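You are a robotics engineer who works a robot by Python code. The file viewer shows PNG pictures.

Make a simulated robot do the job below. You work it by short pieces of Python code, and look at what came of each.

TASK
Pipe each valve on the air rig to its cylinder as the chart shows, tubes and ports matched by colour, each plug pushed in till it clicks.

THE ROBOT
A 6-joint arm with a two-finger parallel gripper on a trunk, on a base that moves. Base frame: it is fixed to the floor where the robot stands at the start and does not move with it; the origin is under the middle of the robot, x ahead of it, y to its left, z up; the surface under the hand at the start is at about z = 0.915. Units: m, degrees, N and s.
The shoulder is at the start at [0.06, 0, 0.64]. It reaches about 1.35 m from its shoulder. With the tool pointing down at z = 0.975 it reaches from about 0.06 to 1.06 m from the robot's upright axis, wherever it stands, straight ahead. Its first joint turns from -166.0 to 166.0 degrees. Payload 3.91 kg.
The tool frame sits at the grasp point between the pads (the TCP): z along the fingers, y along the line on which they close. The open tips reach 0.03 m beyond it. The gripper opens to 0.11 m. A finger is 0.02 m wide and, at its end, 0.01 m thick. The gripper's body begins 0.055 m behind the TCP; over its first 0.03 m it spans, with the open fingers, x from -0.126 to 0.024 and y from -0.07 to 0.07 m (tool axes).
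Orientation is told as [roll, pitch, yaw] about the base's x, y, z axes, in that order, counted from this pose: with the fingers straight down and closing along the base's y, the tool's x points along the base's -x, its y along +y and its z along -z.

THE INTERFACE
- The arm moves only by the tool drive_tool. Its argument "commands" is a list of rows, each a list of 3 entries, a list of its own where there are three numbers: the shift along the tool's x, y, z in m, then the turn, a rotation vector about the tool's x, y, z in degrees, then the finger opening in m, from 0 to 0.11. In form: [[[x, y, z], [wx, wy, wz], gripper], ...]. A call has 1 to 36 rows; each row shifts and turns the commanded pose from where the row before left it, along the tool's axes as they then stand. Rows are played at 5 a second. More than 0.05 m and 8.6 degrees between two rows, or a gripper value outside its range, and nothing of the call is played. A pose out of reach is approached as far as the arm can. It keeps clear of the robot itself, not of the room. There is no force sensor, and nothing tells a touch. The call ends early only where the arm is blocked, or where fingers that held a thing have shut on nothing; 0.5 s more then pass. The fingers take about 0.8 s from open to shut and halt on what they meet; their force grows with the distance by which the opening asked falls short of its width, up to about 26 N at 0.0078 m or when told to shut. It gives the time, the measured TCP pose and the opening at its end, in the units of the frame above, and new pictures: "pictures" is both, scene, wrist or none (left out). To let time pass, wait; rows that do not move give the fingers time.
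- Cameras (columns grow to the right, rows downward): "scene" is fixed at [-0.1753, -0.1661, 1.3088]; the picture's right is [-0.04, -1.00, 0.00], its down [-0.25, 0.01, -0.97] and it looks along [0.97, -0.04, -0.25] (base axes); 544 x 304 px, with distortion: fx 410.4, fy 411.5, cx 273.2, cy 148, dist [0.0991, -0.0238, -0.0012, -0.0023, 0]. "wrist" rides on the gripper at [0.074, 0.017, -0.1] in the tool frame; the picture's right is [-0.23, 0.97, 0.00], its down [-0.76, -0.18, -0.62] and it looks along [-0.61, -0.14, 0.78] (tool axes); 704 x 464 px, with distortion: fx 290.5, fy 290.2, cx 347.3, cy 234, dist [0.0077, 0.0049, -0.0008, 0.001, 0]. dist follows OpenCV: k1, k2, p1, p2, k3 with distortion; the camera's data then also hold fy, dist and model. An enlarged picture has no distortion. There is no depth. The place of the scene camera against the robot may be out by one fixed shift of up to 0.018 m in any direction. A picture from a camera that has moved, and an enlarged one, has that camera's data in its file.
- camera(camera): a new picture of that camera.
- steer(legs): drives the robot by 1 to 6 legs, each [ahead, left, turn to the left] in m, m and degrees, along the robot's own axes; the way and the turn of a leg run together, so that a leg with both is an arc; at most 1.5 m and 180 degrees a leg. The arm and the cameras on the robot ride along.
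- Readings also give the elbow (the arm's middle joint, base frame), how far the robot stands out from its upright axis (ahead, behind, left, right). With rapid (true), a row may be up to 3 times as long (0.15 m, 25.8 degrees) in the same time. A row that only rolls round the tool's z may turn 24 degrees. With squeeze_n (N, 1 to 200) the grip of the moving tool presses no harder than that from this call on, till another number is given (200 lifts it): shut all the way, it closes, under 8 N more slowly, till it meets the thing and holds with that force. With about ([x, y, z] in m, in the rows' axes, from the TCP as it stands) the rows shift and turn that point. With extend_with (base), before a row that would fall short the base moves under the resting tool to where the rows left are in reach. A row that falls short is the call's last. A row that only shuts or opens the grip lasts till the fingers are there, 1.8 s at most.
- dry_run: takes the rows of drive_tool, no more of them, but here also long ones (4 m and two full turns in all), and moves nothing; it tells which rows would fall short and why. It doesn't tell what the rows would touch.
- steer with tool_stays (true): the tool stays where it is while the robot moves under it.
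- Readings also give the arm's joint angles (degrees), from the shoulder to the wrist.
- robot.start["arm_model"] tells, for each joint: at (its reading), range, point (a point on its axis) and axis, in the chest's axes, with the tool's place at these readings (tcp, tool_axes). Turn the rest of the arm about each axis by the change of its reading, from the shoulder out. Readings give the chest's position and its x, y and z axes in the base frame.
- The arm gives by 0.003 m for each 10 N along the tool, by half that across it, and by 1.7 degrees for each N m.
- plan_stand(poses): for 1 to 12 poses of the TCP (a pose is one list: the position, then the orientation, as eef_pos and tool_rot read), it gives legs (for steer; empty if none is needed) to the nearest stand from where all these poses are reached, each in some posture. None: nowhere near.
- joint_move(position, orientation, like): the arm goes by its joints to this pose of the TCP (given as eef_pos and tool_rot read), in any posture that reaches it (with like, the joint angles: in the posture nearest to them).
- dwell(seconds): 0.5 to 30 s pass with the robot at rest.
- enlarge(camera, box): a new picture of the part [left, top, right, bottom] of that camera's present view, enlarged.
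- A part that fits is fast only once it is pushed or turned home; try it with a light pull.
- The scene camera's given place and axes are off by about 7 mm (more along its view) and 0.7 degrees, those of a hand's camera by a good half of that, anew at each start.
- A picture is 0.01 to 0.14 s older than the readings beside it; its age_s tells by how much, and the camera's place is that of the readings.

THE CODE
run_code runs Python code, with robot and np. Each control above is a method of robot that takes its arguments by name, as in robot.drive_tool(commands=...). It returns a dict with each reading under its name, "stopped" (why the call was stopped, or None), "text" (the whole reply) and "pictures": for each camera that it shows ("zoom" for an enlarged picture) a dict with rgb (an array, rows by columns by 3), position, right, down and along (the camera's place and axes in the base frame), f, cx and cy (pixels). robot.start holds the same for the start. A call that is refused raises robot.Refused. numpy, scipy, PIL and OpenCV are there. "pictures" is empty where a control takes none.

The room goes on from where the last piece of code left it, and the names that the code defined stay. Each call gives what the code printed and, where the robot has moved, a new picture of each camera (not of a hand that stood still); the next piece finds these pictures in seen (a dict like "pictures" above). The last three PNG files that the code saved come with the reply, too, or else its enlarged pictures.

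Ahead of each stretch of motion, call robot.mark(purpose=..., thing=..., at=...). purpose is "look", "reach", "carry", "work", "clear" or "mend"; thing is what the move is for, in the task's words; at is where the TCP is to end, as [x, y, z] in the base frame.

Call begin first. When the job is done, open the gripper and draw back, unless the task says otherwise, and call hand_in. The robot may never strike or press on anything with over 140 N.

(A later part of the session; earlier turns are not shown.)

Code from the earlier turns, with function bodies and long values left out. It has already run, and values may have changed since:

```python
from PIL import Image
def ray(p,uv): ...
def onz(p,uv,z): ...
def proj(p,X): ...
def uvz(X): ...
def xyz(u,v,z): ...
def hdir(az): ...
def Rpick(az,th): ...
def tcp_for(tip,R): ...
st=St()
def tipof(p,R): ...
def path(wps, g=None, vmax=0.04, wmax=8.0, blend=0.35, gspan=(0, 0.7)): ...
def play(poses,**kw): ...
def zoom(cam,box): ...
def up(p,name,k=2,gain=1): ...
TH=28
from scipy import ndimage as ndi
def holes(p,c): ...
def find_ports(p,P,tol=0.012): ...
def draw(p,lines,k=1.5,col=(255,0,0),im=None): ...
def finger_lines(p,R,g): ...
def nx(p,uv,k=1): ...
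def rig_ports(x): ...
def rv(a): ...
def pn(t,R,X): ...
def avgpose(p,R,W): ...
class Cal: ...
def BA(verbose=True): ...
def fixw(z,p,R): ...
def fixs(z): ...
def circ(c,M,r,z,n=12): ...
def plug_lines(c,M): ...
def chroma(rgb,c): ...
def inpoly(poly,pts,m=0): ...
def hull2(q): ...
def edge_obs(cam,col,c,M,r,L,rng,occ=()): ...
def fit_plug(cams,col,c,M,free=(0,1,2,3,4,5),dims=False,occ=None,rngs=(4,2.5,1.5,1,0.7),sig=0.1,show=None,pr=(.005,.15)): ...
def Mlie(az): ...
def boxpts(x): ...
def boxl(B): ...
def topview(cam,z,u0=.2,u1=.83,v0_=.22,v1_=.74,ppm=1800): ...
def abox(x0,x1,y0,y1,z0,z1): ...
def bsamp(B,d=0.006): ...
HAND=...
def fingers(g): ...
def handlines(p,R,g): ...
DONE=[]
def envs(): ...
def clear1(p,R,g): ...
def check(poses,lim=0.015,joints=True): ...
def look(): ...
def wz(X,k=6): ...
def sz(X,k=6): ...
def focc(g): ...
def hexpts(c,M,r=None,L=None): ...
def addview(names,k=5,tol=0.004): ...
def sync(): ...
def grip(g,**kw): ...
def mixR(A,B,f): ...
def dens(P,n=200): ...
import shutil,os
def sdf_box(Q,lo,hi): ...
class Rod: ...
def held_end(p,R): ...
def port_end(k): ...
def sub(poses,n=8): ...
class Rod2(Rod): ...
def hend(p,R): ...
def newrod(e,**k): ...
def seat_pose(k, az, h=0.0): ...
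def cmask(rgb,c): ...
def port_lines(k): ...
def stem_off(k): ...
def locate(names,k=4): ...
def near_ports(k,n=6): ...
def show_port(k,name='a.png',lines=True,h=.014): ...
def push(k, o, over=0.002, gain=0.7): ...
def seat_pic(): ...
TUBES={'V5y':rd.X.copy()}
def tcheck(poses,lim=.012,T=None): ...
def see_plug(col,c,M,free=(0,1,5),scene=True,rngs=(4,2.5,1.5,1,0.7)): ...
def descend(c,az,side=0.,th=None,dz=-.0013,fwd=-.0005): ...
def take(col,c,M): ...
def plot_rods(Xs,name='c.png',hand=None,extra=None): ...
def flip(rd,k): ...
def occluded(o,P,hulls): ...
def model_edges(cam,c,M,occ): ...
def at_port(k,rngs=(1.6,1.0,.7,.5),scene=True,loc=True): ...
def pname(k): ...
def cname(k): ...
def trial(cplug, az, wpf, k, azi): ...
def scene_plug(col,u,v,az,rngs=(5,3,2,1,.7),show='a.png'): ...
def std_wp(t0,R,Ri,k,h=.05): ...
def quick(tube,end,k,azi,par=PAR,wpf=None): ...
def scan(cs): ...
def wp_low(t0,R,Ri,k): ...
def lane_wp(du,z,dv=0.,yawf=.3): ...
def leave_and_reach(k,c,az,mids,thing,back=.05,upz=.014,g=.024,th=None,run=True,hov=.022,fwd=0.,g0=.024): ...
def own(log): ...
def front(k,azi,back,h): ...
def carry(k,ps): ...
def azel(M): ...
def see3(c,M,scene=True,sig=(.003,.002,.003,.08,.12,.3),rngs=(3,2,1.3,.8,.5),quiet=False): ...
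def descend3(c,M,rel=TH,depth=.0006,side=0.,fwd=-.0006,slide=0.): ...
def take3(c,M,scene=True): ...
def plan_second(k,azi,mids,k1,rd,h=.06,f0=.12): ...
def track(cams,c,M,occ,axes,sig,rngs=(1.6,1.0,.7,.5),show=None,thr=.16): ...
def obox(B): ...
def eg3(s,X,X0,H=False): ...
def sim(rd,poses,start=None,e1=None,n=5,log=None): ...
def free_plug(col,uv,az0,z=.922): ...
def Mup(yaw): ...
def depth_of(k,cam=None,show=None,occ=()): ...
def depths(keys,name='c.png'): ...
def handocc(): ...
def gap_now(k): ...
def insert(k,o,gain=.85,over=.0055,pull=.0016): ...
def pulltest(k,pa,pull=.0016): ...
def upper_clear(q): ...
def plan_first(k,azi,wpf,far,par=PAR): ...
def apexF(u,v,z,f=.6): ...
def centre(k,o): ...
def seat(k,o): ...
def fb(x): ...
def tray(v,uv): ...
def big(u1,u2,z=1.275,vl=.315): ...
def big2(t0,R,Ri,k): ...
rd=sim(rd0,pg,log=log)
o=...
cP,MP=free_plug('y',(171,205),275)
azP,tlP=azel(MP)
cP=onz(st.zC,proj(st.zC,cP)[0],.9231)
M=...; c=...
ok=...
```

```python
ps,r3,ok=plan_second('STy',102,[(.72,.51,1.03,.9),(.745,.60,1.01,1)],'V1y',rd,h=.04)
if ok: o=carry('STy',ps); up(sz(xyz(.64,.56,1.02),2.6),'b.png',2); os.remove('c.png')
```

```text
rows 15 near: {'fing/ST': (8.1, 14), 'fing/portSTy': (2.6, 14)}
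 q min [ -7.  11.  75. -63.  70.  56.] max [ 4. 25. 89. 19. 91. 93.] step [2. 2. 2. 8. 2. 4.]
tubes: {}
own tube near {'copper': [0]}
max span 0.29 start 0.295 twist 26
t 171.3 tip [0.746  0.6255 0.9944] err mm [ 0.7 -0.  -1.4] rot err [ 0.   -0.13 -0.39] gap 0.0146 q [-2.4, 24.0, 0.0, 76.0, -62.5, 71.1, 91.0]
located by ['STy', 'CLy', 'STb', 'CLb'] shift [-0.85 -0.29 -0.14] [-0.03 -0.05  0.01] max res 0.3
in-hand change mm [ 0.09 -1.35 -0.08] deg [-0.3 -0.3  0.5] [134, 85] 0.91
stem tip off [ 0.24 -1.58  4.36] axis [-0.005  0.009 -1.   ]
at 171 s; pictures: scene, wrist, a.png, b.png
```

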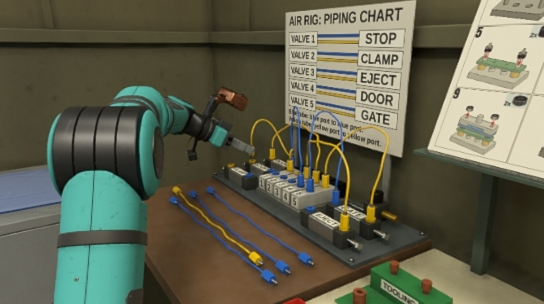

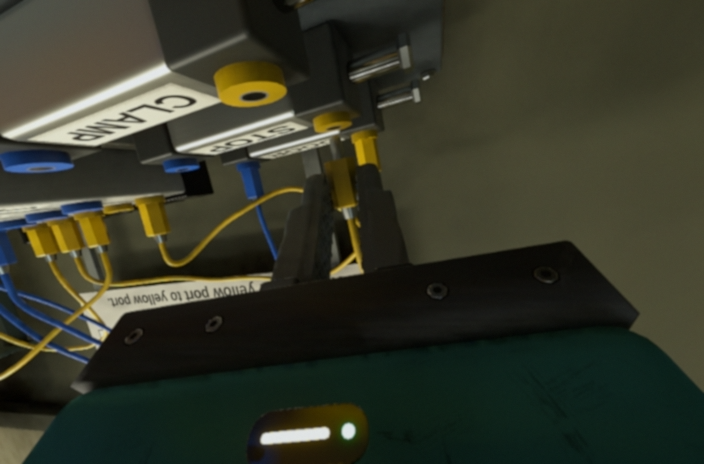

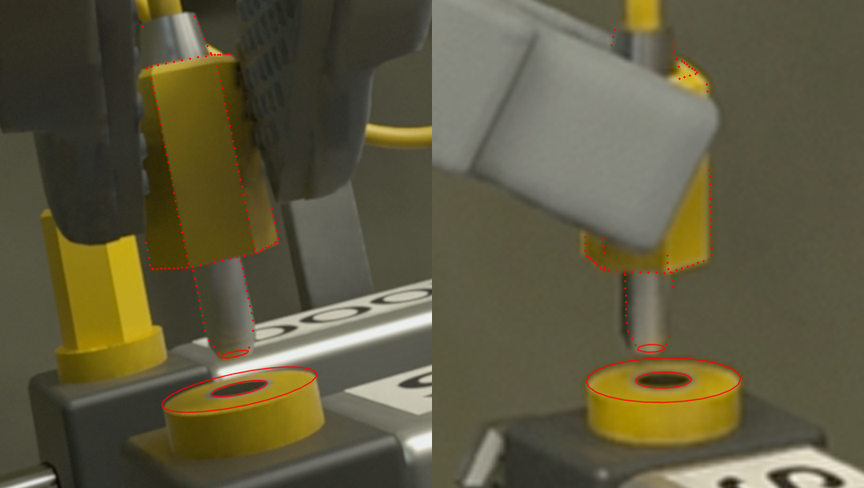

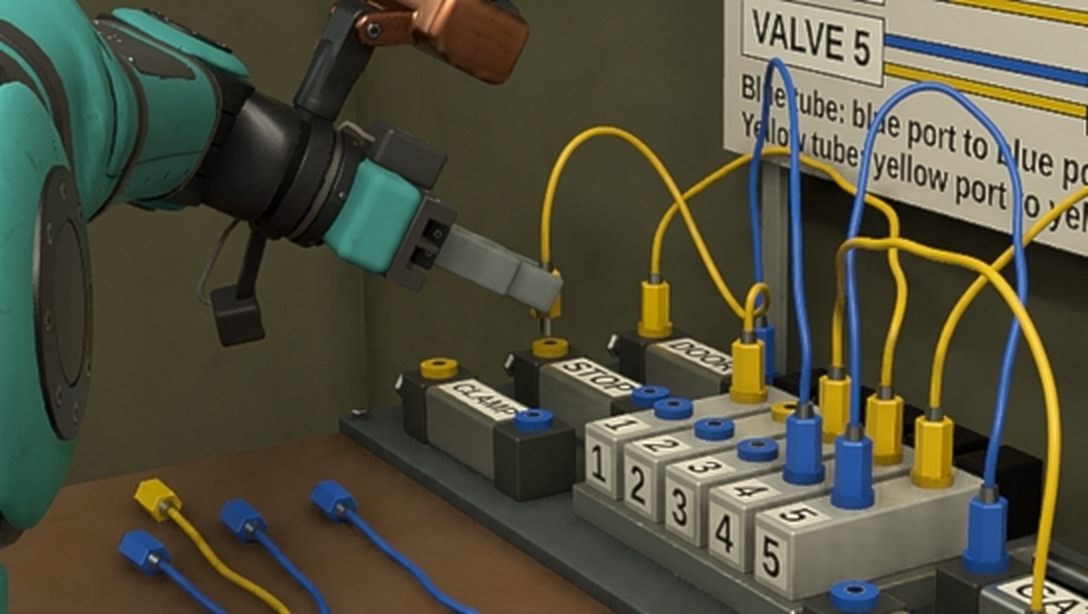

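```python
st.hc=st.hc+st.aR.T@(-hdir(102)*.0006); o=stem_off('STy')
ok=seat('STy',o); zA=sz(xyz(.64,.6,1.03),3.5); up(zA,'b.png',2)
look(); zB=fixw(zoom('wrist',[0,130,400,400]),st.ap,st.aR); up(zB,'c.png',1.5,1.4)
```

```text
stem tip off [ 0.37 -2.17  4.36] axis [-0.005  0.009 -1.   ]
t 172.3 tip [0.7449 0.6258 0.9872] err mm [-0.1 -0.9  2. ] rot err [ 0.1  -0.21  0.07] gap 0.0146 q [-2.3, 24.1, 0.0, 76.7, -62.9, 70.6, 91.8]
stem tip off [ 0.27 -1.13 -2.74] axis [-0.006  0.012 -1.   ]
t 173.2 tip [0.7457 0.6259 0.9779] err mm [ 0.7 -0.7  5.7] rot err [-0.16 -0.51  0.31] gap 0.0146 q [-2.4, 24.2, 0.0, 77.7, -63.8, 70.1, 93.3]
stem tip off [  0.66  -0.8  -11.77] axis [-0.002  0.02  -1.   ]
scene gap -0.18 [88] 0.75
t 173.7 tip [0.7457 0.6261 0.978 ] err mm [ 0.7 -0.5 -1.3] rot err [0.2  0.29 0.07] gap 0.0146 q [-2.3, 24.3, 0.0, 77.2, -62.8, 70.4, 92.4]
stem tip off [  1.07  -0.99 -11.86] axis [-0.006  0.004 -1.   ]
scene gap -1.11 [95] 0.79
at 174 s; pictures: scene, wrist, a.png, b.png, c.png
```

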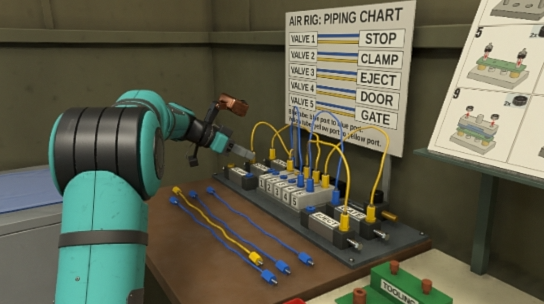

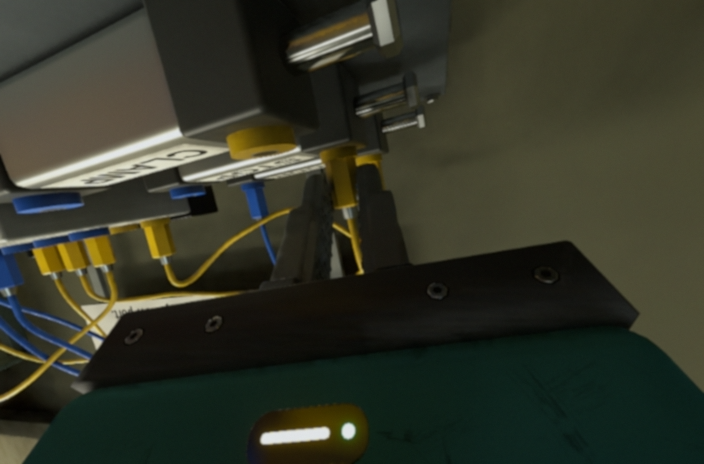

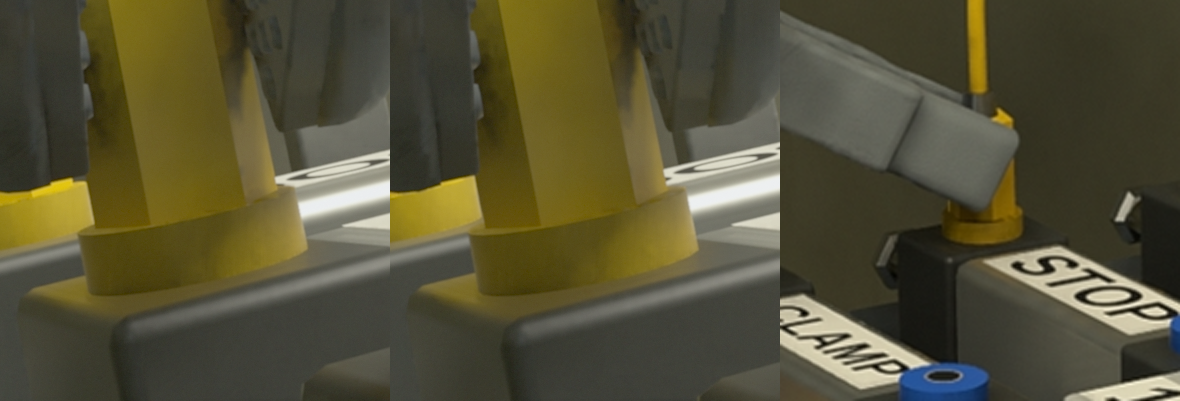

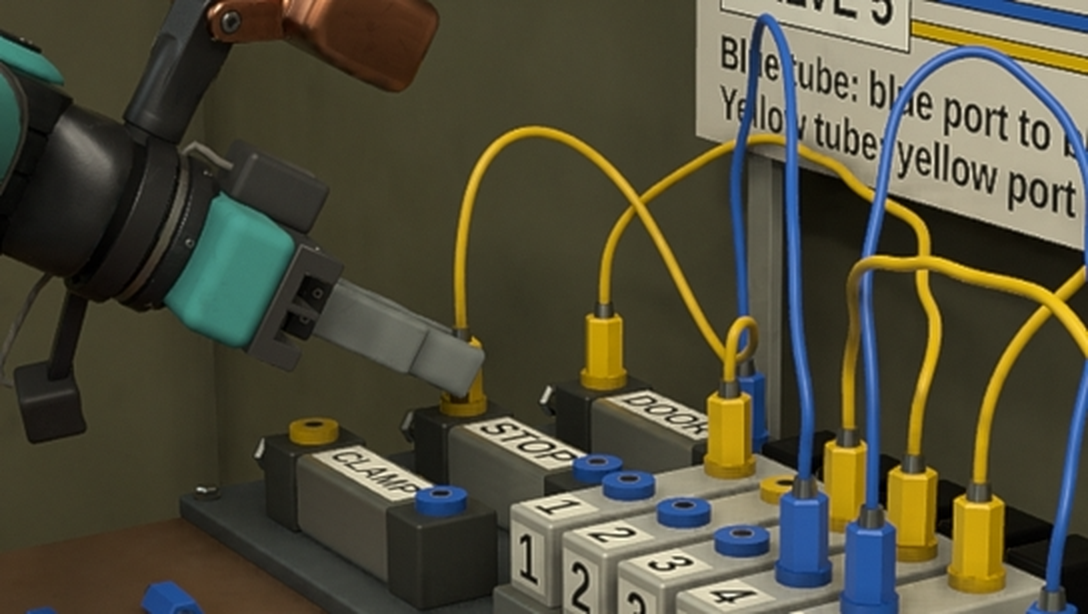

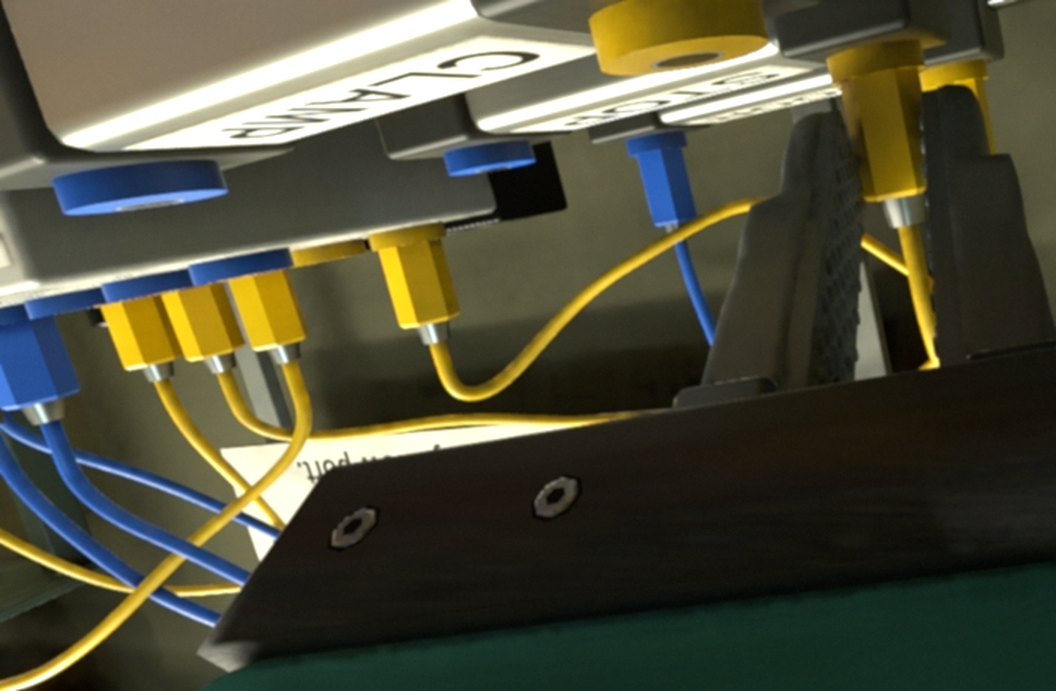

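```python
DONE.append('STy'); TUBES['STy']=np.array([[.584,.645,.98],[.584,.645,1.01],[.59,.655,1.03],[.62,.67,1.01],[.66,.69,.99],[.70,.69,1.01],[.74,.68,1.06],[.755,.655,1.09],[.75,.63,1.06],[.745,.626,.995],[.745,.626,.96]])
cP,MP,azP=scene_plug('y',.744,.399,0,show=None)
if leave_and_reach('STy',cP,azP,[(.75,.49,1.03,.2),(.745,.41,1.02,.6)],'plug of the last yellow tube',back=.04,upz=.02):
    c,M,az=see_plug('y',cP,MP,scene=False)
```

```text
scene plug [0.7405 0.3985 0.922 ] az 1.1 [48] 0.41 1.0
rows 17 near: {'fing/ST': (14.5, 0), 'fing/portSTy': (9.8, 0), 'fing/plugSTy': (1.5, 0)}
 q min [ -8.   9.  71. -63.  55.  92.] max [  2.  24.  93.  17.  85. 142.] step [2. 1. 4. 6. 5. 5.]
tubes: {'fing/STy': [(0, 9)]}
at grip {('copper', 'table'): 11.8, ('fing', 'table'): 1.0}
t 175.2 tip [0.7453 0.6277 0.9787] err mm [-0.7  1.3  0.9] rot err [-0.23  0.1   0.42] gap 0.0236 q [-2.2, 24.1, 0.0, 77.2, -62.7, 70.2, 92.6]
t 179.0 tip [0.7382 0.3995 0.9432] err mm [-2.3  0.9  0.5] rot err [-0.12  0.   -0.14] gap 0.0236 q [2.0, 8.4, 0.0, 93.2, 17.3, 54.9, 141.4]
wrist [0.7422 0.3988 0.922 ] az 0.4 [57] 0.32 1.0
tip now [0.7372 0.3992 0.9434]
at 179 s; pictures: scene, wrist, a.png
```

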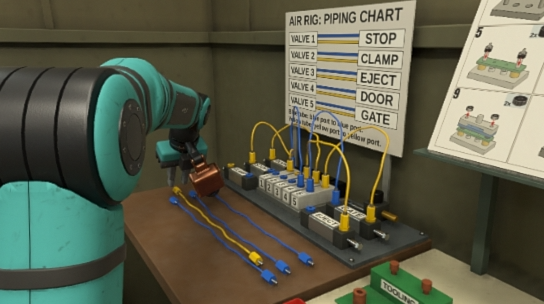

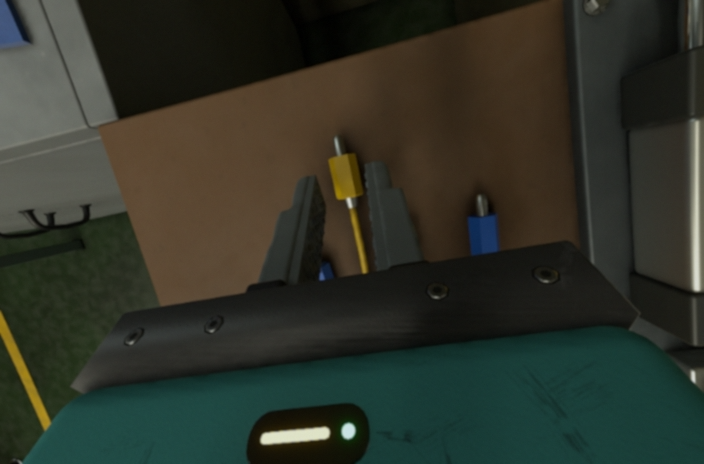

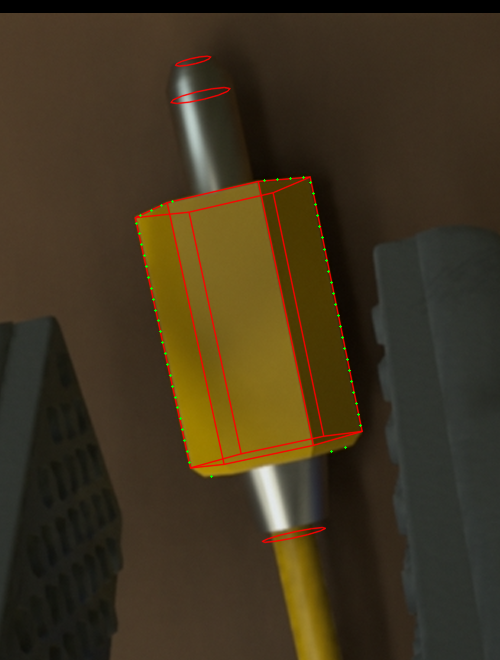

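```python
r=descend(c,az,dz=-.001,fwd=-.001); ok=take('y',c,M)
if ok:
    for u,v,z in ((.80,.375,1.08),(.82,.37,1.09),(.80,.36,1.13)):
        wf=lambda t0,R,Ri,k: apexF(u,v,z,.6)(t0,R,Ri,k)+[(xyz(.76,.49,1.02),Ri)]
        ps,rd,ok=plan_first('CLy',102,wf,(.338,.395))
```

```text
rows 3 near: {'fing/table': (1.3, 2)}
t 180.0 tip [0.7407 0.3975 0.922 ] err mm [-0.4 -1.3  1. ] rot err [-0.21 -0.1   0.02] gap 0.0236 q [1.7, 9.0, 0.0, 94.8, 17.8, 53.1, 140.3]
plug in tool [ 1.2295  1.186  30.4462] axis [ 0.884  -0.0019  0.4676] [58] 1.0 tip [0.7412 0.3973 0.9218]
t 180.6 tip [0.7406 0.3974 0.9223] err mm [-0.6 -1.4  1.3] rot err [0.2  0.2  0.19] gap 0.0147 q [1.9, 9.0, 0.0, 94.8, 18.5, 53.1, 139.9]
rows 19 near: {'fing/CL': (8.8, 18), 'fing/portCLy': (3.3, 18)}
 q min [-14.   9.  62. -65.  53.  95.] max [  2.  23.  95.  18.  94. 140.] step [2. 2. 5. 6. 6. 5.]
tubes: {}
[(0.363, 0.395, 0.922, 182, 0), (0.409, 0.398, 0.922, 183, 0), (0.465, 0.401, 0.923, 184, -5), (0.473, 0.404, 0.923, 196, -4), (0.472, 0.407, 0.922, 210, 0), (0.471, 0.409, 0.922, 221, 0), (0.47, 0.409, 0.922, 226, 0)]
END (array([0.47 , 0.409, 0.922]), 226, 0, 44)
{('copper', 'valves'): 14.1, ('copper', 'CL'): 39.9, ('copper', 'portCLb'): 44.5, ('bracket', 'valves'): 28.4}
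own tube near {}
rows 19 near: {'fing/CL': (8.8, 18), 'fing/portCLy': (3.3, 18)}
 q min [-15.   9.  58. -65.  53.  95.] max [  2.  25.  95.  18.  96. 140.] step [2. 2. 5. 6. 6. 5.]
tubes: {}
[(0.367, 0.395, 0.922, 182, 0), (0.422, 0.398, 0.922, 183, 0), (0.487, 0.401, 0.923, 183, -8), (0.495, 0.405, 0.922, 199, -2), (0.493, 0.408, 0.922, 219, 0), (0.491, 0.41, 0.922, 232, 0), (0.49, 0.41, 0.922, 237, 0)]
END (array([0.49 , 0.41 , 0.922]), 237, 0, 42)
{('copper', 'valves'): -0.4, ('copper', 'vports'): 29.1, ('copper', 'CL'): 20.4, ('copper', 'portCLb'): 25.1, ('bracket', 'valves'): 19.8, ('bracket', 'vports'): 37.5}
own tube near {}
rows 19 near: {'fing/CL': (8.8, 18), 'fing/portCLy': (3.3, 18)}
 q min [-15.   9.  56. -65.  53.  95.] max [  2.  23.  95.  18.  98. 140.] step [2. 2. 5. 6. 6. 5.]
tubes: {}
[(0.365, 0.395, 0.922, 182, 0), (0.422, 0.397, 0.922, 182, 0), (0.491, 0.399, 0.926, 181, -18), (0.5, 0.403, 0.924, 200, -9), (0.498, 0.407, 0.922, 222, 0), (0.496, 0.408, 0.922, 235, 0), (0.495, 0.408, 0.922, 239, 0)]
END (array([0.495, 0.408, 0.922]), 239, 0, 43)
{('copper', 'valves'): -0.9, ('copper', 'vports'): 28.6, ('copper', 'CL'): 18.2, ('copper', 'portCLb'): 22.6, ('bracket', 'valves'): 19.7, ('bracket', 'vports'): 36.9}
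own tube near {}
at 181 s; pictures: scene, wrist, a.png
```

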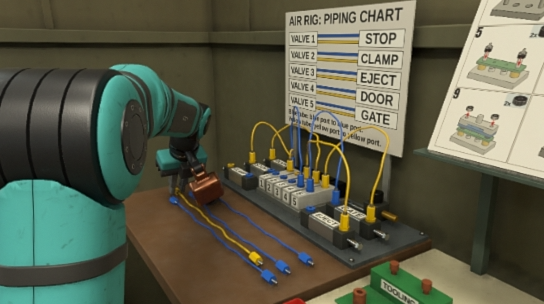

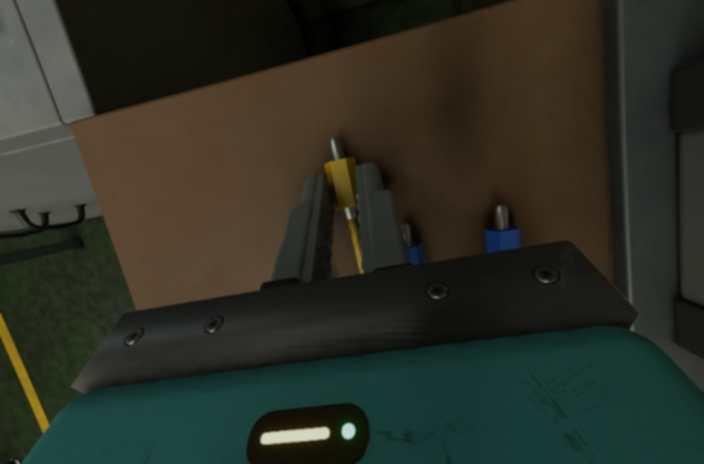

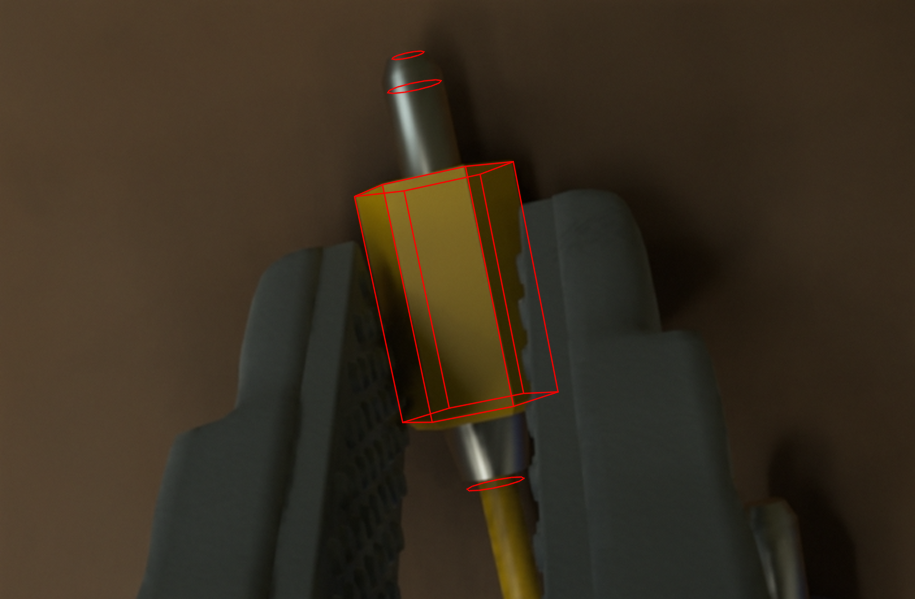

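```python
for u,v,z in ((.73,.23,1.17),(.72,.21,1.20),(.70,.23,1.21)):
    wf=lambda t0,R,Ri,k: apexF(u,v,z,.6)(t0,R,Ri,k)+[(xyz(.75,.45,1.03),Ri)]
    ps,rd,ok=plan_first('CLy',102,wf,(.338,.395))
```

```text
rows 21 near: {'fing/CL': (8.8, 20), 'fing/portCLy': (3.3, 20)}
 q min [-23.   9.  65. -65.  53.  95.] max [  2.  22.  95.  18. 103. 141.] step [3. 1. 4. 6. 6. 5.]
tubes: {}
[(0.356, 0.395, 0.922, 178, 0), (0.403, 0.388, 0.922, 168, -2), (0.475, 0.361, 0.928, 158, -31), (0.487, 0.363, 0.926, 188, -18), (0.485, 0.368, 0.922, 215, -3), (0.484, 0.37, 0.922, 226, 0), (0.484, 0.37, 0.922, 227, 0)]
END (array([0.484, 0.37 , 0.922]), 228, 0, 42)
{}
own tube near {}
rows 21 near: {'fing/CL': (8.8, 20), 'fing/portCLy': (3.3, 20)}
 q min [-24.   9.  62. -65.  53.  95.] max [  2.  22.  95.  18. 106. 141.] step [4. 1. 5. 7. 7. 5.]
tubes: {}
[(0.358, 0.395, 0.922, 177, 0), (0.414, 0.384, 0.924, 165, -9), (0.505, 0.341, 0.93, 152, -44), (0.509, 0.348, 0.927, 200, -25), (0.507, 0.353, 0.922, 226, -3), (0.506, 0.354, 0.922, 236, 0), (0.506, 0.354, 0.922, 237, 0)]
END (array([0.505, 0.354, 0.922]), 238, 0, 44)
{}
own tube near {}
rows 21 near: {'fing/CL': (8.8, 20), 'fing/portCLy': (3.3, 20)}
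 q min [-22.   9.  63. -65.  53.  95.] max [  2.  22.  95.  18. 105. 141.] step [3. 1. 5. 6. 7. 5.]
tubes: {}
[(0.354, 0.395, 0.922, 178, 0), (0.403, 0.387, 0.924, 167, -10), (0.493, 0.349, 0.931, 155, -48), (0.501, 0.354, 0.928, 202, -30), (0.499, 0.359, 0.923, 224, -5), (0.498, 0.36, 0.922, 233, 0), (0.498, 0.36, 0.922, 233, 0)]
END (array([0.498, 0.36 , 0.922]), 235, 0, 43)
{}
own tube near {}
at 181 s; pictures: none, as the robot has not moved
```

```python
wf=lambda t0,R,Ri,k: apexF(.72,.21,1.20,.6)(t0,R,Ri,k)+[(xyz(.75,.45,1.03),Ri)]
ps,rd,ok=plan_first('CLy',102,wf,(.338,.395))
print(ok)
if ok: o=carry('CLy',ps)
```

```text
rows 21 near: {'fing/CL': (8.8, 20), 'fing/portCLy': (3.3, 20)}
 q min [-24.   9.  62. -65.  53.  95.] max [  2.  22.  95.  18. 106. 141.] step [4. 1. 5. 7. 7. 5.]
tubes: {}
[(0.358, 0.395, 0.922, 177, 0), (0.414, 0.384, 0.924, 165, -9), (0.505, 0.341, 0.93, 152, -44), (0.509, 0.348, 0.927, 200, -25), (0.507, 0.353, 0.922, 226, -3), (0.506, 0.354, 0.922, 236, 0), (0.506, 0.354, 0.922, 237, 0)]
END (array([0.505, 0.354, 0.922]), 238, 0, 44)
{}
own tube near {}
True
t 185.2 tip [0.7459 0.5579 0.9949] err mm [ 0.3 -0.5 -0.7] rot err [-0.21 -0.28  0.05] gap 0.0147 q [-6.8, 21.0, 0.0, 81.0, -64.5, 73.9, 95.8]
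located by ['CLb'] shift [ 0.16  0.02 -0.95] [ 0.04 -0.04  0.  ] max res 0.3
in-hand change mm [0.08 0.86 0.17] deg [ 1.  -0.1 -0.3] [135, 99] 0.95
stem tip off [1.28 0.34 5.54] axis [ 0.004 -0.012 -1.   ]
at 186 s; pictures: scene, wrist, b.png, a.png
```

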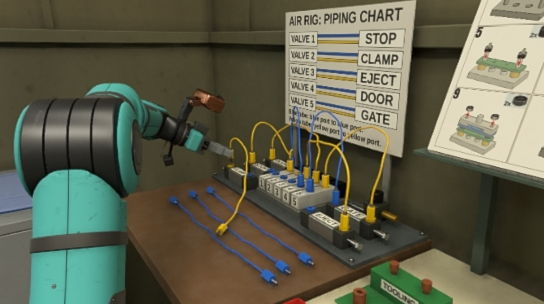

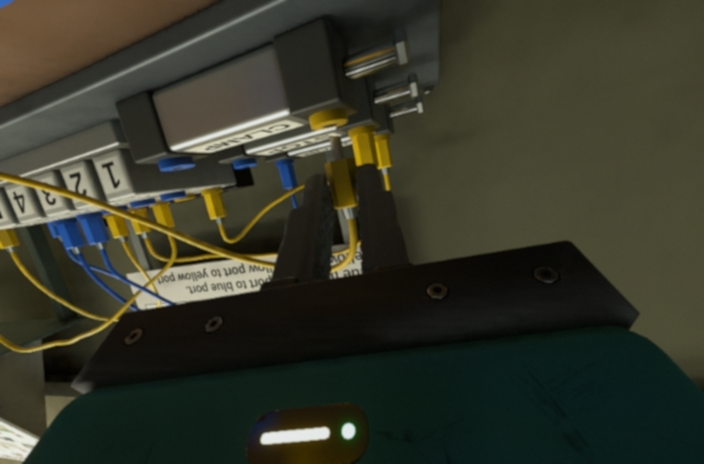

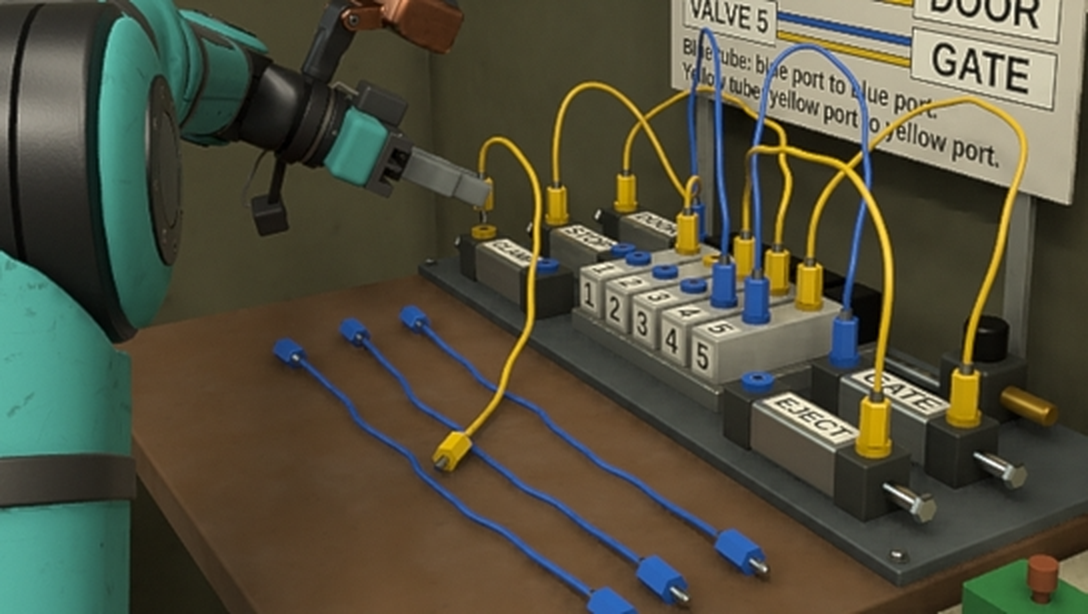

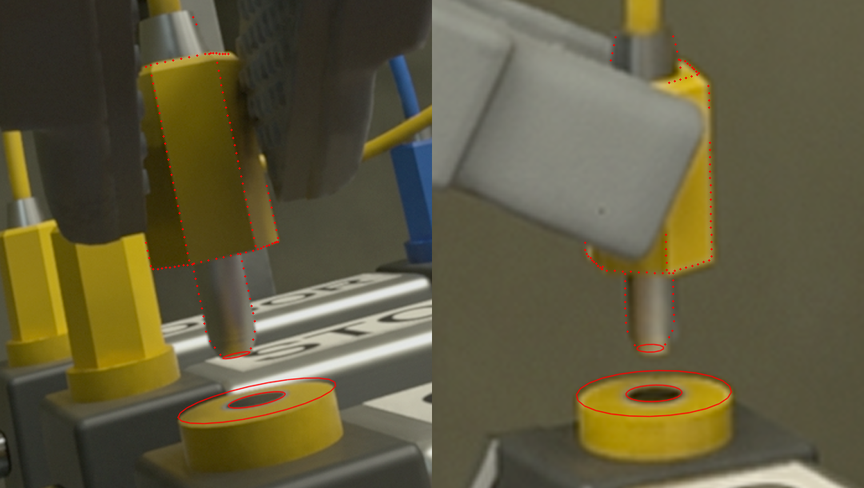

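```python
ok=seat('CLy',o)
print(ok)
cP,MP=free_plug('y',(226,229),225)
import inspect
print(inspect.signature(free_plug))
```

```text
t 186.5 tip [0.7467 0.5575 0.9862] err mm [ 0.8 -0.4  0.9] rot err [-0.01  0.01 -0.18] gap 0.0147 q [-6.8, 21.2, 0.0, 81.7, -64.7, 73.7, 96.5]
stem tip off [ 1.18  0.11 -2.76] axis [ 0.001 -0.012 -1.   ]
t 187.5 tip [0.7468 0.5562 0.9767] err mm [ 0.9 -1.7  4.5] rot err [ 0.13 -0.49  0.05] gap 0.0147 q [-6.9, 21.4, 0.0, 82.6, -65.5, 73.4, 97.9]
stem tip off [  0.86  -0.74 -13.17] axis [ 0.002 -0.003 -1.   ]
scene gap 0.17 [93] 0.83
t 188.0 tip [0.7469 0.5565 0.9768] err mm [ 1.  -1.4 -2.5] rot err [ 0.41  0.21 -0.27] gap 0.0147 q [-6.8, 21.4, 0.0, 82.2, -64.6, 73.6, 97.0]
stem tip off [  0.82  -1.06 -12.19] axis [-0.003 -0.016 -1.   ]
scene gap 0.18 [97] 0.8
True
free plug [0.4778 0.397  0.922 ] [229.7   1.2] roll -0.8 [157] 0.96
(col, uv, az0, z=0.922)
at 188 s; pictures: scene, wrist, a.png, c.png, b.png
```

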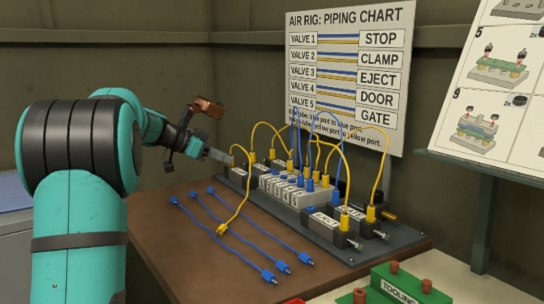

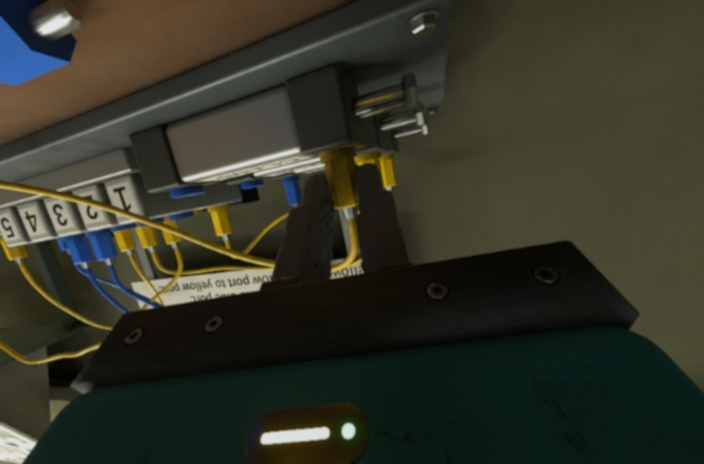

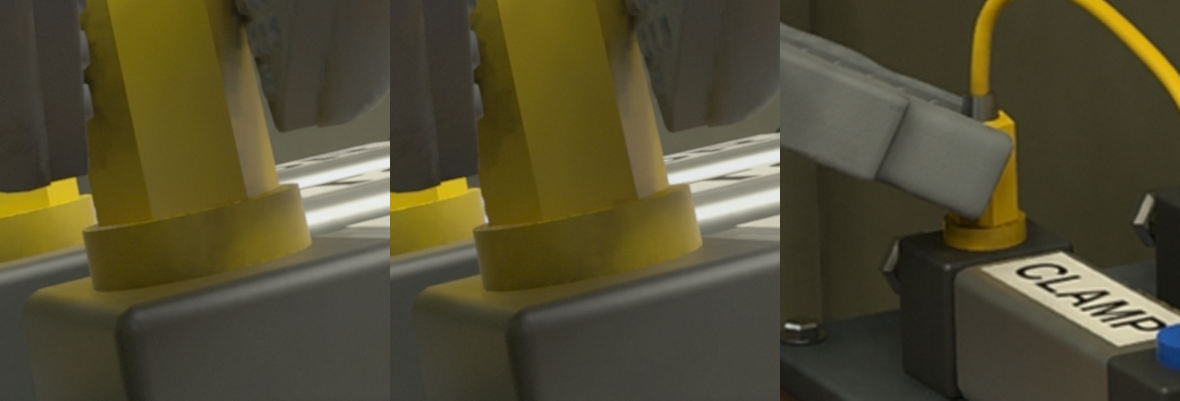

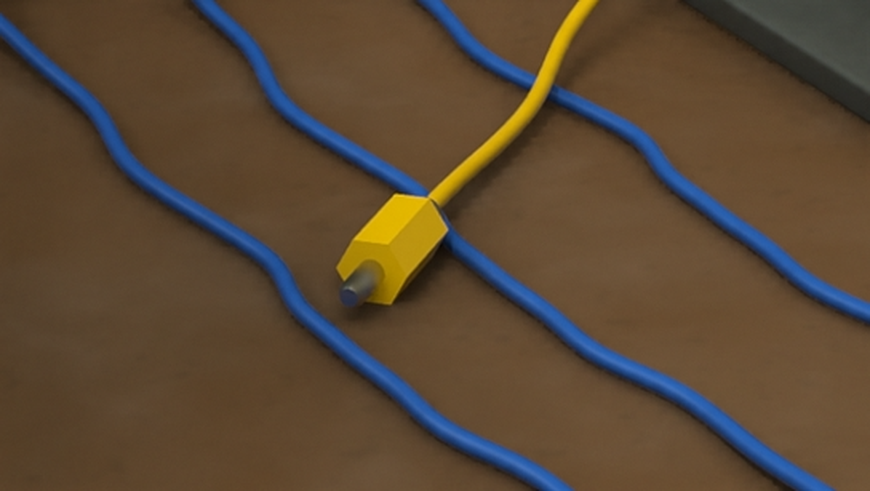

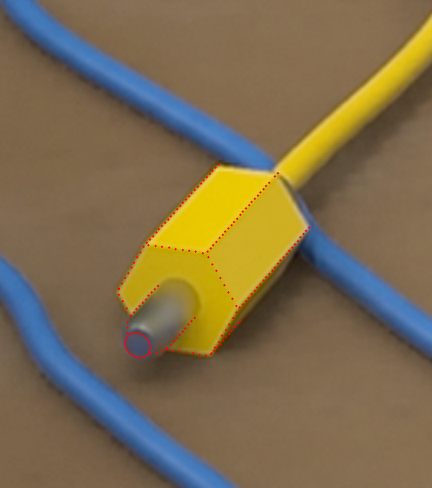

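```python
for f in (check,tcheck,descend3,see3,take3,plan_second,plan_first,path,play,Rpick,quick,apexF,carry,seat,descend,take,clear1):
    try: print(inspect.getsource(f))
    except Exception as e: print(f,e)
print(HAND)
DONE.append('CLy'); TUBES['cur']=rd.X.copy(); azP,tlP=azel(MP)
print(azP,tlP)
leave_and_reach('CLy',cP,azP,[(.74,.47,1.045,.15),(.58,.36,1.05,.65)],'other plug of the yellow tube',back=.045,upz=.02,g0=.023,th=TH-tlP,run=False)
```

```text
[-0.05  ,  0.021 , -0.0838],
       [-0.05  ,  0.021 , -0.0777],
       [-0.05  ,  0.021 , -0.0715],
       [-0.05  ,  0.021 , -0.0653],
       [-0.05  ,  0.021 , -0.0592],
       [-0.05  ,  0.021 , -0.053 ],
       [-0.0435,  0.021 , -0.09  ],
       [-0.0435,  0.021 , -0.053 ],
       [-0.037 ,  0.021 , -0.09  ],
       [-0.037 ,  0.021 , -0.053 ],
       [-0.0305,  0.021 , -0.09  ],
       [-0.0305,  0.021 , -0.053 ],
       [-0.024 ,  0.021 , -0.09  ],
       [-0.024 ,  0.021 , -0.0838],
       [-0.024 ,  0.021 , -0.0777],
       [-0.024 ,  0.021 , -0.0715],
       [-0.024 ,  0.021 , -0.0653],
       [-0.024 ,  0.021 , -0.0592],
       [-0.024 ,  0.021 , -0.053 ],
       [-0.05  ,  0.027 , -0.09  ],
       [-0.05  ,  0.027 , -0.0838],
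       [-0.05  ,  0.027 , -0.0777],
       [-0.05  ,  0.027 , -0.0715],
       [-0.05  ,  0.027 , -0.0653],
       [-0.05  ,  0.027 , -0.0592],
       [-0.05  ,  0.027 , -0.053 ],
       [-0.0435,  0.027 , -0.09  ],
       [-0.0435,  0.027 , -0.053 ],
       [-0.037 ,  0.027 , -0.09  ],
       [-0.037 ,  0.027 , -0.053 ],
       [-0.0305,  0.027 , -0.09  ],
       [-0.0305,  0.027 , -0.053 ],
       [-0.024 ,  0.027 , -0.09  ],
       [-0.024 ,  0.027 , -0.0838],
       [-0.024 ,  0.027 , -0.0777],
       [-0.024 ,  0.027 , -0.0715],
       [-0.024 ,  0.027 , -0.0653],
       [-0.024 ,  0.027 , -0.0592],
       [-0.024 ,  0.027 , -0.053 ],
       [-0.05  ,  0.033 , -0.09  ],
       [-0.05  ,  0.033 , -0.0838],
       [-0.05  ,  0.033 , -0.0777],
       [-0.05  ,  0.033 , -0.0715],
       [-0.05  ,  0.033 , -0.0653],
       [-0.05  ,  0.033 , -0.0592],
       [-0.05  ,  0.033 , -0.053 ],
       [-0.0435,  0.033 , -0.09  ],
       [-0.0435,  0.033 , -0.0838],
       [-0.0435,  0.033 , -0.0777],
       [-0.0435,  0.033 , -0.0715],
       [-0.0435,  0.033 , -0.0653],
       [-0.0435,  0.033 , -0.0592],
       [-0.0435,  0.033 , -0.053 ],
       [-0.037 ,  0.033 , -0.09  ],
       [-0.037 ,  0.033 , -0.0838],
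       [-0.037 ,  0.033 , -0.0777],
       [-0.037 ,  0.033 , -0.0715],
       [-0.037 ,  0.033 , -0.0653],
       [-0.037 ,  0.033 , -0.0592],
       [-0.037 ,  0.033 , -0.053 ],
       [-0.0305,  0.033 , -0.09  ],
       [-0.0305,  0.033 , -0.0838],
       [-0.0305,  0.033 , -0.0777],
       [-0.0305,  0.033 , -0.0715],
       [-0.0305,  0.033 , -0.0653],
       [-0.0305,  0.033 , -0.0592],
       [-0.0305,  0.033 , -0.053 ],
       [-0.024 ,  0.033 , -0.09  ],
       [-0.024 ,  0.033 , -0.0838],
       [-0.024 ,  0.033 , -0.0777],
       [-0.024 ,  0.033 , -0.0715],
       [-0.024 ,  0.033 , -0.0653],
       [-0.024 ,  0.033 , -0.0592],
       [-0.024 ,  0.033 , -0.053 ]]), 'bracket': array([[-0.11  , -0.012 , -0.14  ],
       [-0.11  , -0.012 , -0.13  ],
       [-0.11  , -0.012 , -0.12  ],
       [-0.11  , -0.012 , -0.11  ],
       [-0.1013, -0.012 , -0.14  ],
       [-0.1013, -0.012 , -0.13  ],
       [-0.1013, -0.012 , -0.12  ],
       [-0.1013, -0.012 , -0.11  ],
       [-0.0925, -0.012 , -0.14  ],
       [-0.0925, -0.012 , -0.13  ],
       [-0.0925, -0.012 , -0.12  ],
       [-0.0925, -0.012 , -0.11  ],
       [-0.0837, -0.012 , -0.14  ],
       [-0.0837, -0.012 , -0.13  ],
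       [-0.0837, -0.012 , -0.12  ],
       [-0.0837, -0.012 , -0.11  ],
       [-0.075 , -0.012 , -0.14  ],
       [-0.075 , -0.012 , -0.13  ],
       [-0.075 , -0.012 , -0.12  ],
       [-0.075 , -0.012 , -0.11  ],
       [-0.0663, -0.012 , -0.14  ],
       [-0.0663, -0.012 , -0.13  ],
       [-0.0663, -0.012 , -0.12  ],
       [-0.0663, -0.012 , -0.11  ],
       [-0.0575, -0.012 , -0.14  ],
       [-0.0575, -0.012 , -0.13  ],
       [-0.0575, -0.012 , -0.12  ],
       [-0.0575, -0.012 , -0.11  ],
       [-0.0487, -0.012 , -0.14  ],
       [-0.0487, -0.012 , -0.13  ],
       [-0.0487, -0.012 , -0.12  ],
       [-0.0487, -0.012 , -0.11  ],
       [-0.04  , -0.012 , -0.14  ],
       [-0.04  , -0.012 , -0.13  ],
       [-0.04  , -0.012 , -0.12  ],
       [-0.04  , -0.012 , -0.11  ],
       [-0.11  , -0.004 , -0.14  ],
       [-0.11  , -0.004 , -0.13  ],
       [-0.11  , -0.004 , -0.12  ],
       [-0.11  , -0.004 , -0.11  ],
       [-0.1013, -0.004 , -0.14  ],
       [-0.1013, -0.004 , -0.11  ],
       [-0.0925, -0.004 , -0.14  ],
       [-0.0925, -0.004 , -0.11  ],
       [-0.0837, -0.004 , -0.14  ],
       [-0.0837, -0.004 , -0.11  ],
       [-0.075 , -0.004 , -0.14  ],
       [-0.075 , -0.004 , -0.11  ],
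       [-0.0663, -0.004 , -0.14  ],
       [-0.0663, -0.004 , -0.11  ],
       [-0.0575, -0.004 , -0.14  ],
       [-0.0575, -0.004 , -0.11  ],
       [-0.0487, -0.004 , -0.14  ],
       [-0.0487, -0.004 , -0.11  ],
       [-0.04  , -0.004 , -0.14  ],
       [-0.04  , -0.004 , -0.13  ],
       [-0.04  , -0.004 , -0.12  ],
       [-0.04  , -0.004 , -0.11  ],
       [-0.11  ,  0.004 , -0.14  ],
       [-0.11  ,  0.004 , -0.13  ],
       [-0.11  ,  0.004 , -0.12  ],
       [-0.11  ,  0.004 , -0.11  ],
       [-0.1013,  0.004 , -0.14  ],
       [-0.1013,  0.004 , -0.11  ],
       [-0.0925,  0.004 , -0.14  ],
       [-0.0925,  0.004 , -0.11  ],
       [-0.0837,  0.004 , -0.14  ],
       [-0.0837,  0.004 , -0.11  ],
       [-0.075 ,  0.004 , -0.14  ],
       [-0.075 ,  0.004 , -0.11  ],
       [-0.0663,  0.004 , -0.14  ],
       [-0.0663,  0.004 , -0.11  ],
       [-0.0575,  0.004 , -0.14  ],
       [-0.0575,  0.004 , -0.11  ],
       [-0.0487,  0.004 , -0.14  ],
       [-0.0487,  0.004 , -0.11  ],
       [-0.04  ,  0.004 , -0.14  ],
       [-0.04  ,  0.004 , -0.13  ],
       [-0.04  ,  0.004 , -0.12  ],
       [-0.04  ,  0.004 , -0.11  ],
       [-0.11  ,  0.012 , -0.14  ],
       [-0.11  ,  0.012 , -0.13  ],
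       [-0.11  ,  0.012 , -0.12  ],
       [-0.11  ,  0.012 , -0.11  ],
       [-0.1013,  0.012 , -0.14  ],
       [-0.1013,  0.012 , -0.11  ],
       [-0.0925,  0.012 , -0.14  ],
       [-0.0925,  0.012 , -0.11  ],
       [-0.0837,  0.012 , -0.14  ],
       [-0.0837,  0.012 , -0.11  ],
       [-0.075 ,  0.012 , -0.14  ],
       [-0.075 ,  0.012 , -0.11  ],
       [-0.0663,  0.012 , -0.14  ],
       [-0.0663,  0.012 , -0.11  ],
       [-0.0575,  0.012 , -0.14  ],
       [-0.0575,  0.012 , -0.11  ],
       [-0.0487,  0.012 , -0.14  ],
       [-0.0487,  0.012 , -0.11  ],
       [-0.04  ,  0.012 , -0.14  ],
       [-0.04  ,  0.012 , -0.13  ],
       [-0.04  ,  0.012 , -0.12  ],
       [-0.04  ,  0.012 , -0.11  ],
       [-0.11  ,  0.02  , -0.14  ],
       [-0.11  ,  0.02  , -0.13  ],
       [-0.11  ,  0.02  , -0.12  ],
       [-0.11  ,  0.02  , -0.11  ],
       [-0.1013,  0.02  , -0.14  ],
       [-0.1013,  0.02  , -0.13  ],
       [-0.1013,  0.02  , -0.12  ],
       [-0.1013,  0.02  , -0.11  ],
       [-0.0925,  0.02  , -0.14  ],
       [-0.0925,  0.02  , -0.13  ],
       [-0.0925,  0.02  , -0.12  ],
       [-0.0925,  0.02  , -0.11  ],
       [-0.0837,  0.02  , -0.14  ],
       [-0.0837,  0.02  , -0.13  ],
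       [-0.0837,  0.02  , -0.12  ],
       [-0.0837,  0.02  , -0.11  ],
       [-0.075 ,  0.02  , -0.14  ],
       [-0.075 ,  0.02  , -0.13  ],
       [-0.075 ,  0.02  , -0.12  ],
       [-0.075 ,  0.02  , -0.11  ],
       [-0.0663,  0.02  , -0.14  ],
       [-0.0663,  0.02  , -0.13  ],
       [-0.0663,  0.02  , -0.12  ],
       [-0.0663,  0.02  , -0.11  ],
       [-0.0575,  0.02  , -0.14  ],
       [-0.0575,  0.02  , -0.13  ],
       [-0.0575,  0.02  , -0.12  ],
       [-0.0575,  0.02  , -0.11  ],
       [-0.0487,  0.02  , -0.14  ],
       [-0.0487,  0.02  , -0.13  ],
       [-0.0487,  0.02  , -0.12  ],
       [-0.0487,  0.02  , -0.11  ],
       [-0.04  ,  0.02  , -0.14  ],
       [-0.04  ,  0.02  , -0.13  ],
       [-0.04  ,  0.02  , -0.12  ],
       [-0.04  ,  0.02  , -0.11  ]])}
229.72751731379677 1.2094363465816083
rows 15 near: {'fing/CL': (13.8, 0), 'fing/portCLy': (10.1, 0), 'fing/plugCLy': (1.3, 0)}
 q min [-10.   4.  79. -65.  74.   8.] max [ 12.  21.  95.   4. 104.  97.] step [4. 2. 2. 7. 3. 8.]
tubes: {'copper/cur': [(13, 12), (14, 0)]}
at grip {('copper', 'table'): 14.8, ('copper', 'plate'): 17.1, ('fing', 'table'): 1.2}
at 188 s; pictures: none, as the robot has not moved
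```

```python
print({k:(v.min(0).tolist(),v.max(0).tolist()) for k,v in HAND.items()})
```

```text
{'copper': ([-0.12586419895291143, -0.020268553919496914, -0.12134075186544745], [-0.08492627941651232, 0.0640158503937885, -0.040982843069746935]), 'body': ([-0.026, -0.064, -0.11], [0.026, 0.064, -0.055]), 'cam': ([0.06049787663217754, 0.0036937232372514645, -0.13296003140013765], [0.10180697062008831, 0.035318968878122664, -0.09520485796047644]), 'neck': ([-0.042, -0.042, -0.17], [0.042, 0.042, -0.11]), 'wrist': ([-0.06, -0.07, -0.26], [0.06, 0.07, -0.16]), 'box2': ([-0.05, -0.003, -0.09], [-0.024, 0.033, -0.053]), 'bracket': ([-0.11, -0.012, -0.14], [-0.039999999999999994, 0.02, -0.11])}
at 188 s; pictures: none, as the robot has not moved
```

```python
Wf=look(); zS=sz(xyz(.6,.47,.97),2.6)
m=cmask(zS['rgb'],'y'); dt=ndi.distance_transform_edt(~m)
mw=cmask(Wf['rgb'],'y')
pts=[]
for x,y in ((2,180),(40,190),(80,202),(130,218),(200,240),(260,260)):
    col=np.where(mw[y-9:y+10,x])[0]
    yy=y-9+col.mean() if len(col) else y
    o_,d_=ray(Wf,(x,yy)); s=np.linspace(.05,.4,700); X=o_+s[:,None]*d_; q=proj(zS,X).round().astype(int)
    okk=(q[:,0]>=0)&(q[:,0]<m.shape[1])&(q[:,1]>=0)&(q[:,1]<m.shape[0])
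    hit=[i for i in np.where(okk)[0] if dt[q[i,1],q[i,0]]<.5]
    grp=np.split(np.array(hit),np.where(np.diff(hit)>1)[0]+1) if hit else []
    print((x,round(yy,1)),[uvz(X[g].mean(0)).round(3).tolist() for g in grp])
print(rd.X.round(3))
Rn=Rpick(azP,TH-tlP); Q=uvz(tcp_for(cP,Rn)+HAND['copper']@Rn.T); print(Q.min(0),Q.max(0),Q[Q[:,2]<.935].mean(0))
up(zS,'a.png')
```

```text
(2, np.float64(183.5)) [[0.572, 0.509, 0.941]]
(40, np.float64(190.0)) [[0.583, 0.518, 0.947]]
(80, np.float64(199.0)) [[0.596, 0.527, 0.955]]
(130, np.float64(214.0)) [[0.612, 0.54, 0.969]]
(200, np.float64(240.0)) [[0.674, 0.527, 0.99], [0.637, 0.561, 0.994], [0.566, 0.629, 1.003], [0.534, 0.659, 1.006], [0.516, 0.676, 1.009]]
(260, np.float64(262.3)) [[0.676, 0.567, 1.015], [0.665, 0.58, 1.019], [0.632, 0.623, 1.03], [0.615, 0.645, 1.036], [0.571, 0.701, 1.051], [0.562, 0.714, 1.054]]
[[0.746 0.558 0.964]
 [0.746 0.558 0.995]
 [0.741 0.556 1.013]
 [0.729 0.553 1.028]
 [0.712 0.548 1.035]
 [0.694 0.543 1.036]
 [0.676 0.536 1.032]
 [0.66  0.53  1.024]
 [0.645 0.523 1.014]
 [0.632 0.515 1.003]
 [0.62  0.507 0.99 ]
 [0.609 0.498 0.978]
 [0.598 0.487 0.966]
 [0.587 0.476 0.955]
 [0.577 0.463 0.945]
 [0.567 0.449 0.937]
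 [0.556 0.434 0.931]
 [0.546 0.419 0.926]
 [0.536 0.403 0.923]
 [0.526 0.386 0.922]
 [0.515 0.37  0.922]
 [0.499 0.344 0.922]]
[0.5499 0.4511 0.9311] [0.6256 0.5346 1.0163] [0.5719 0.5006 0.9327]
at 188 s; pictures: a.png
```

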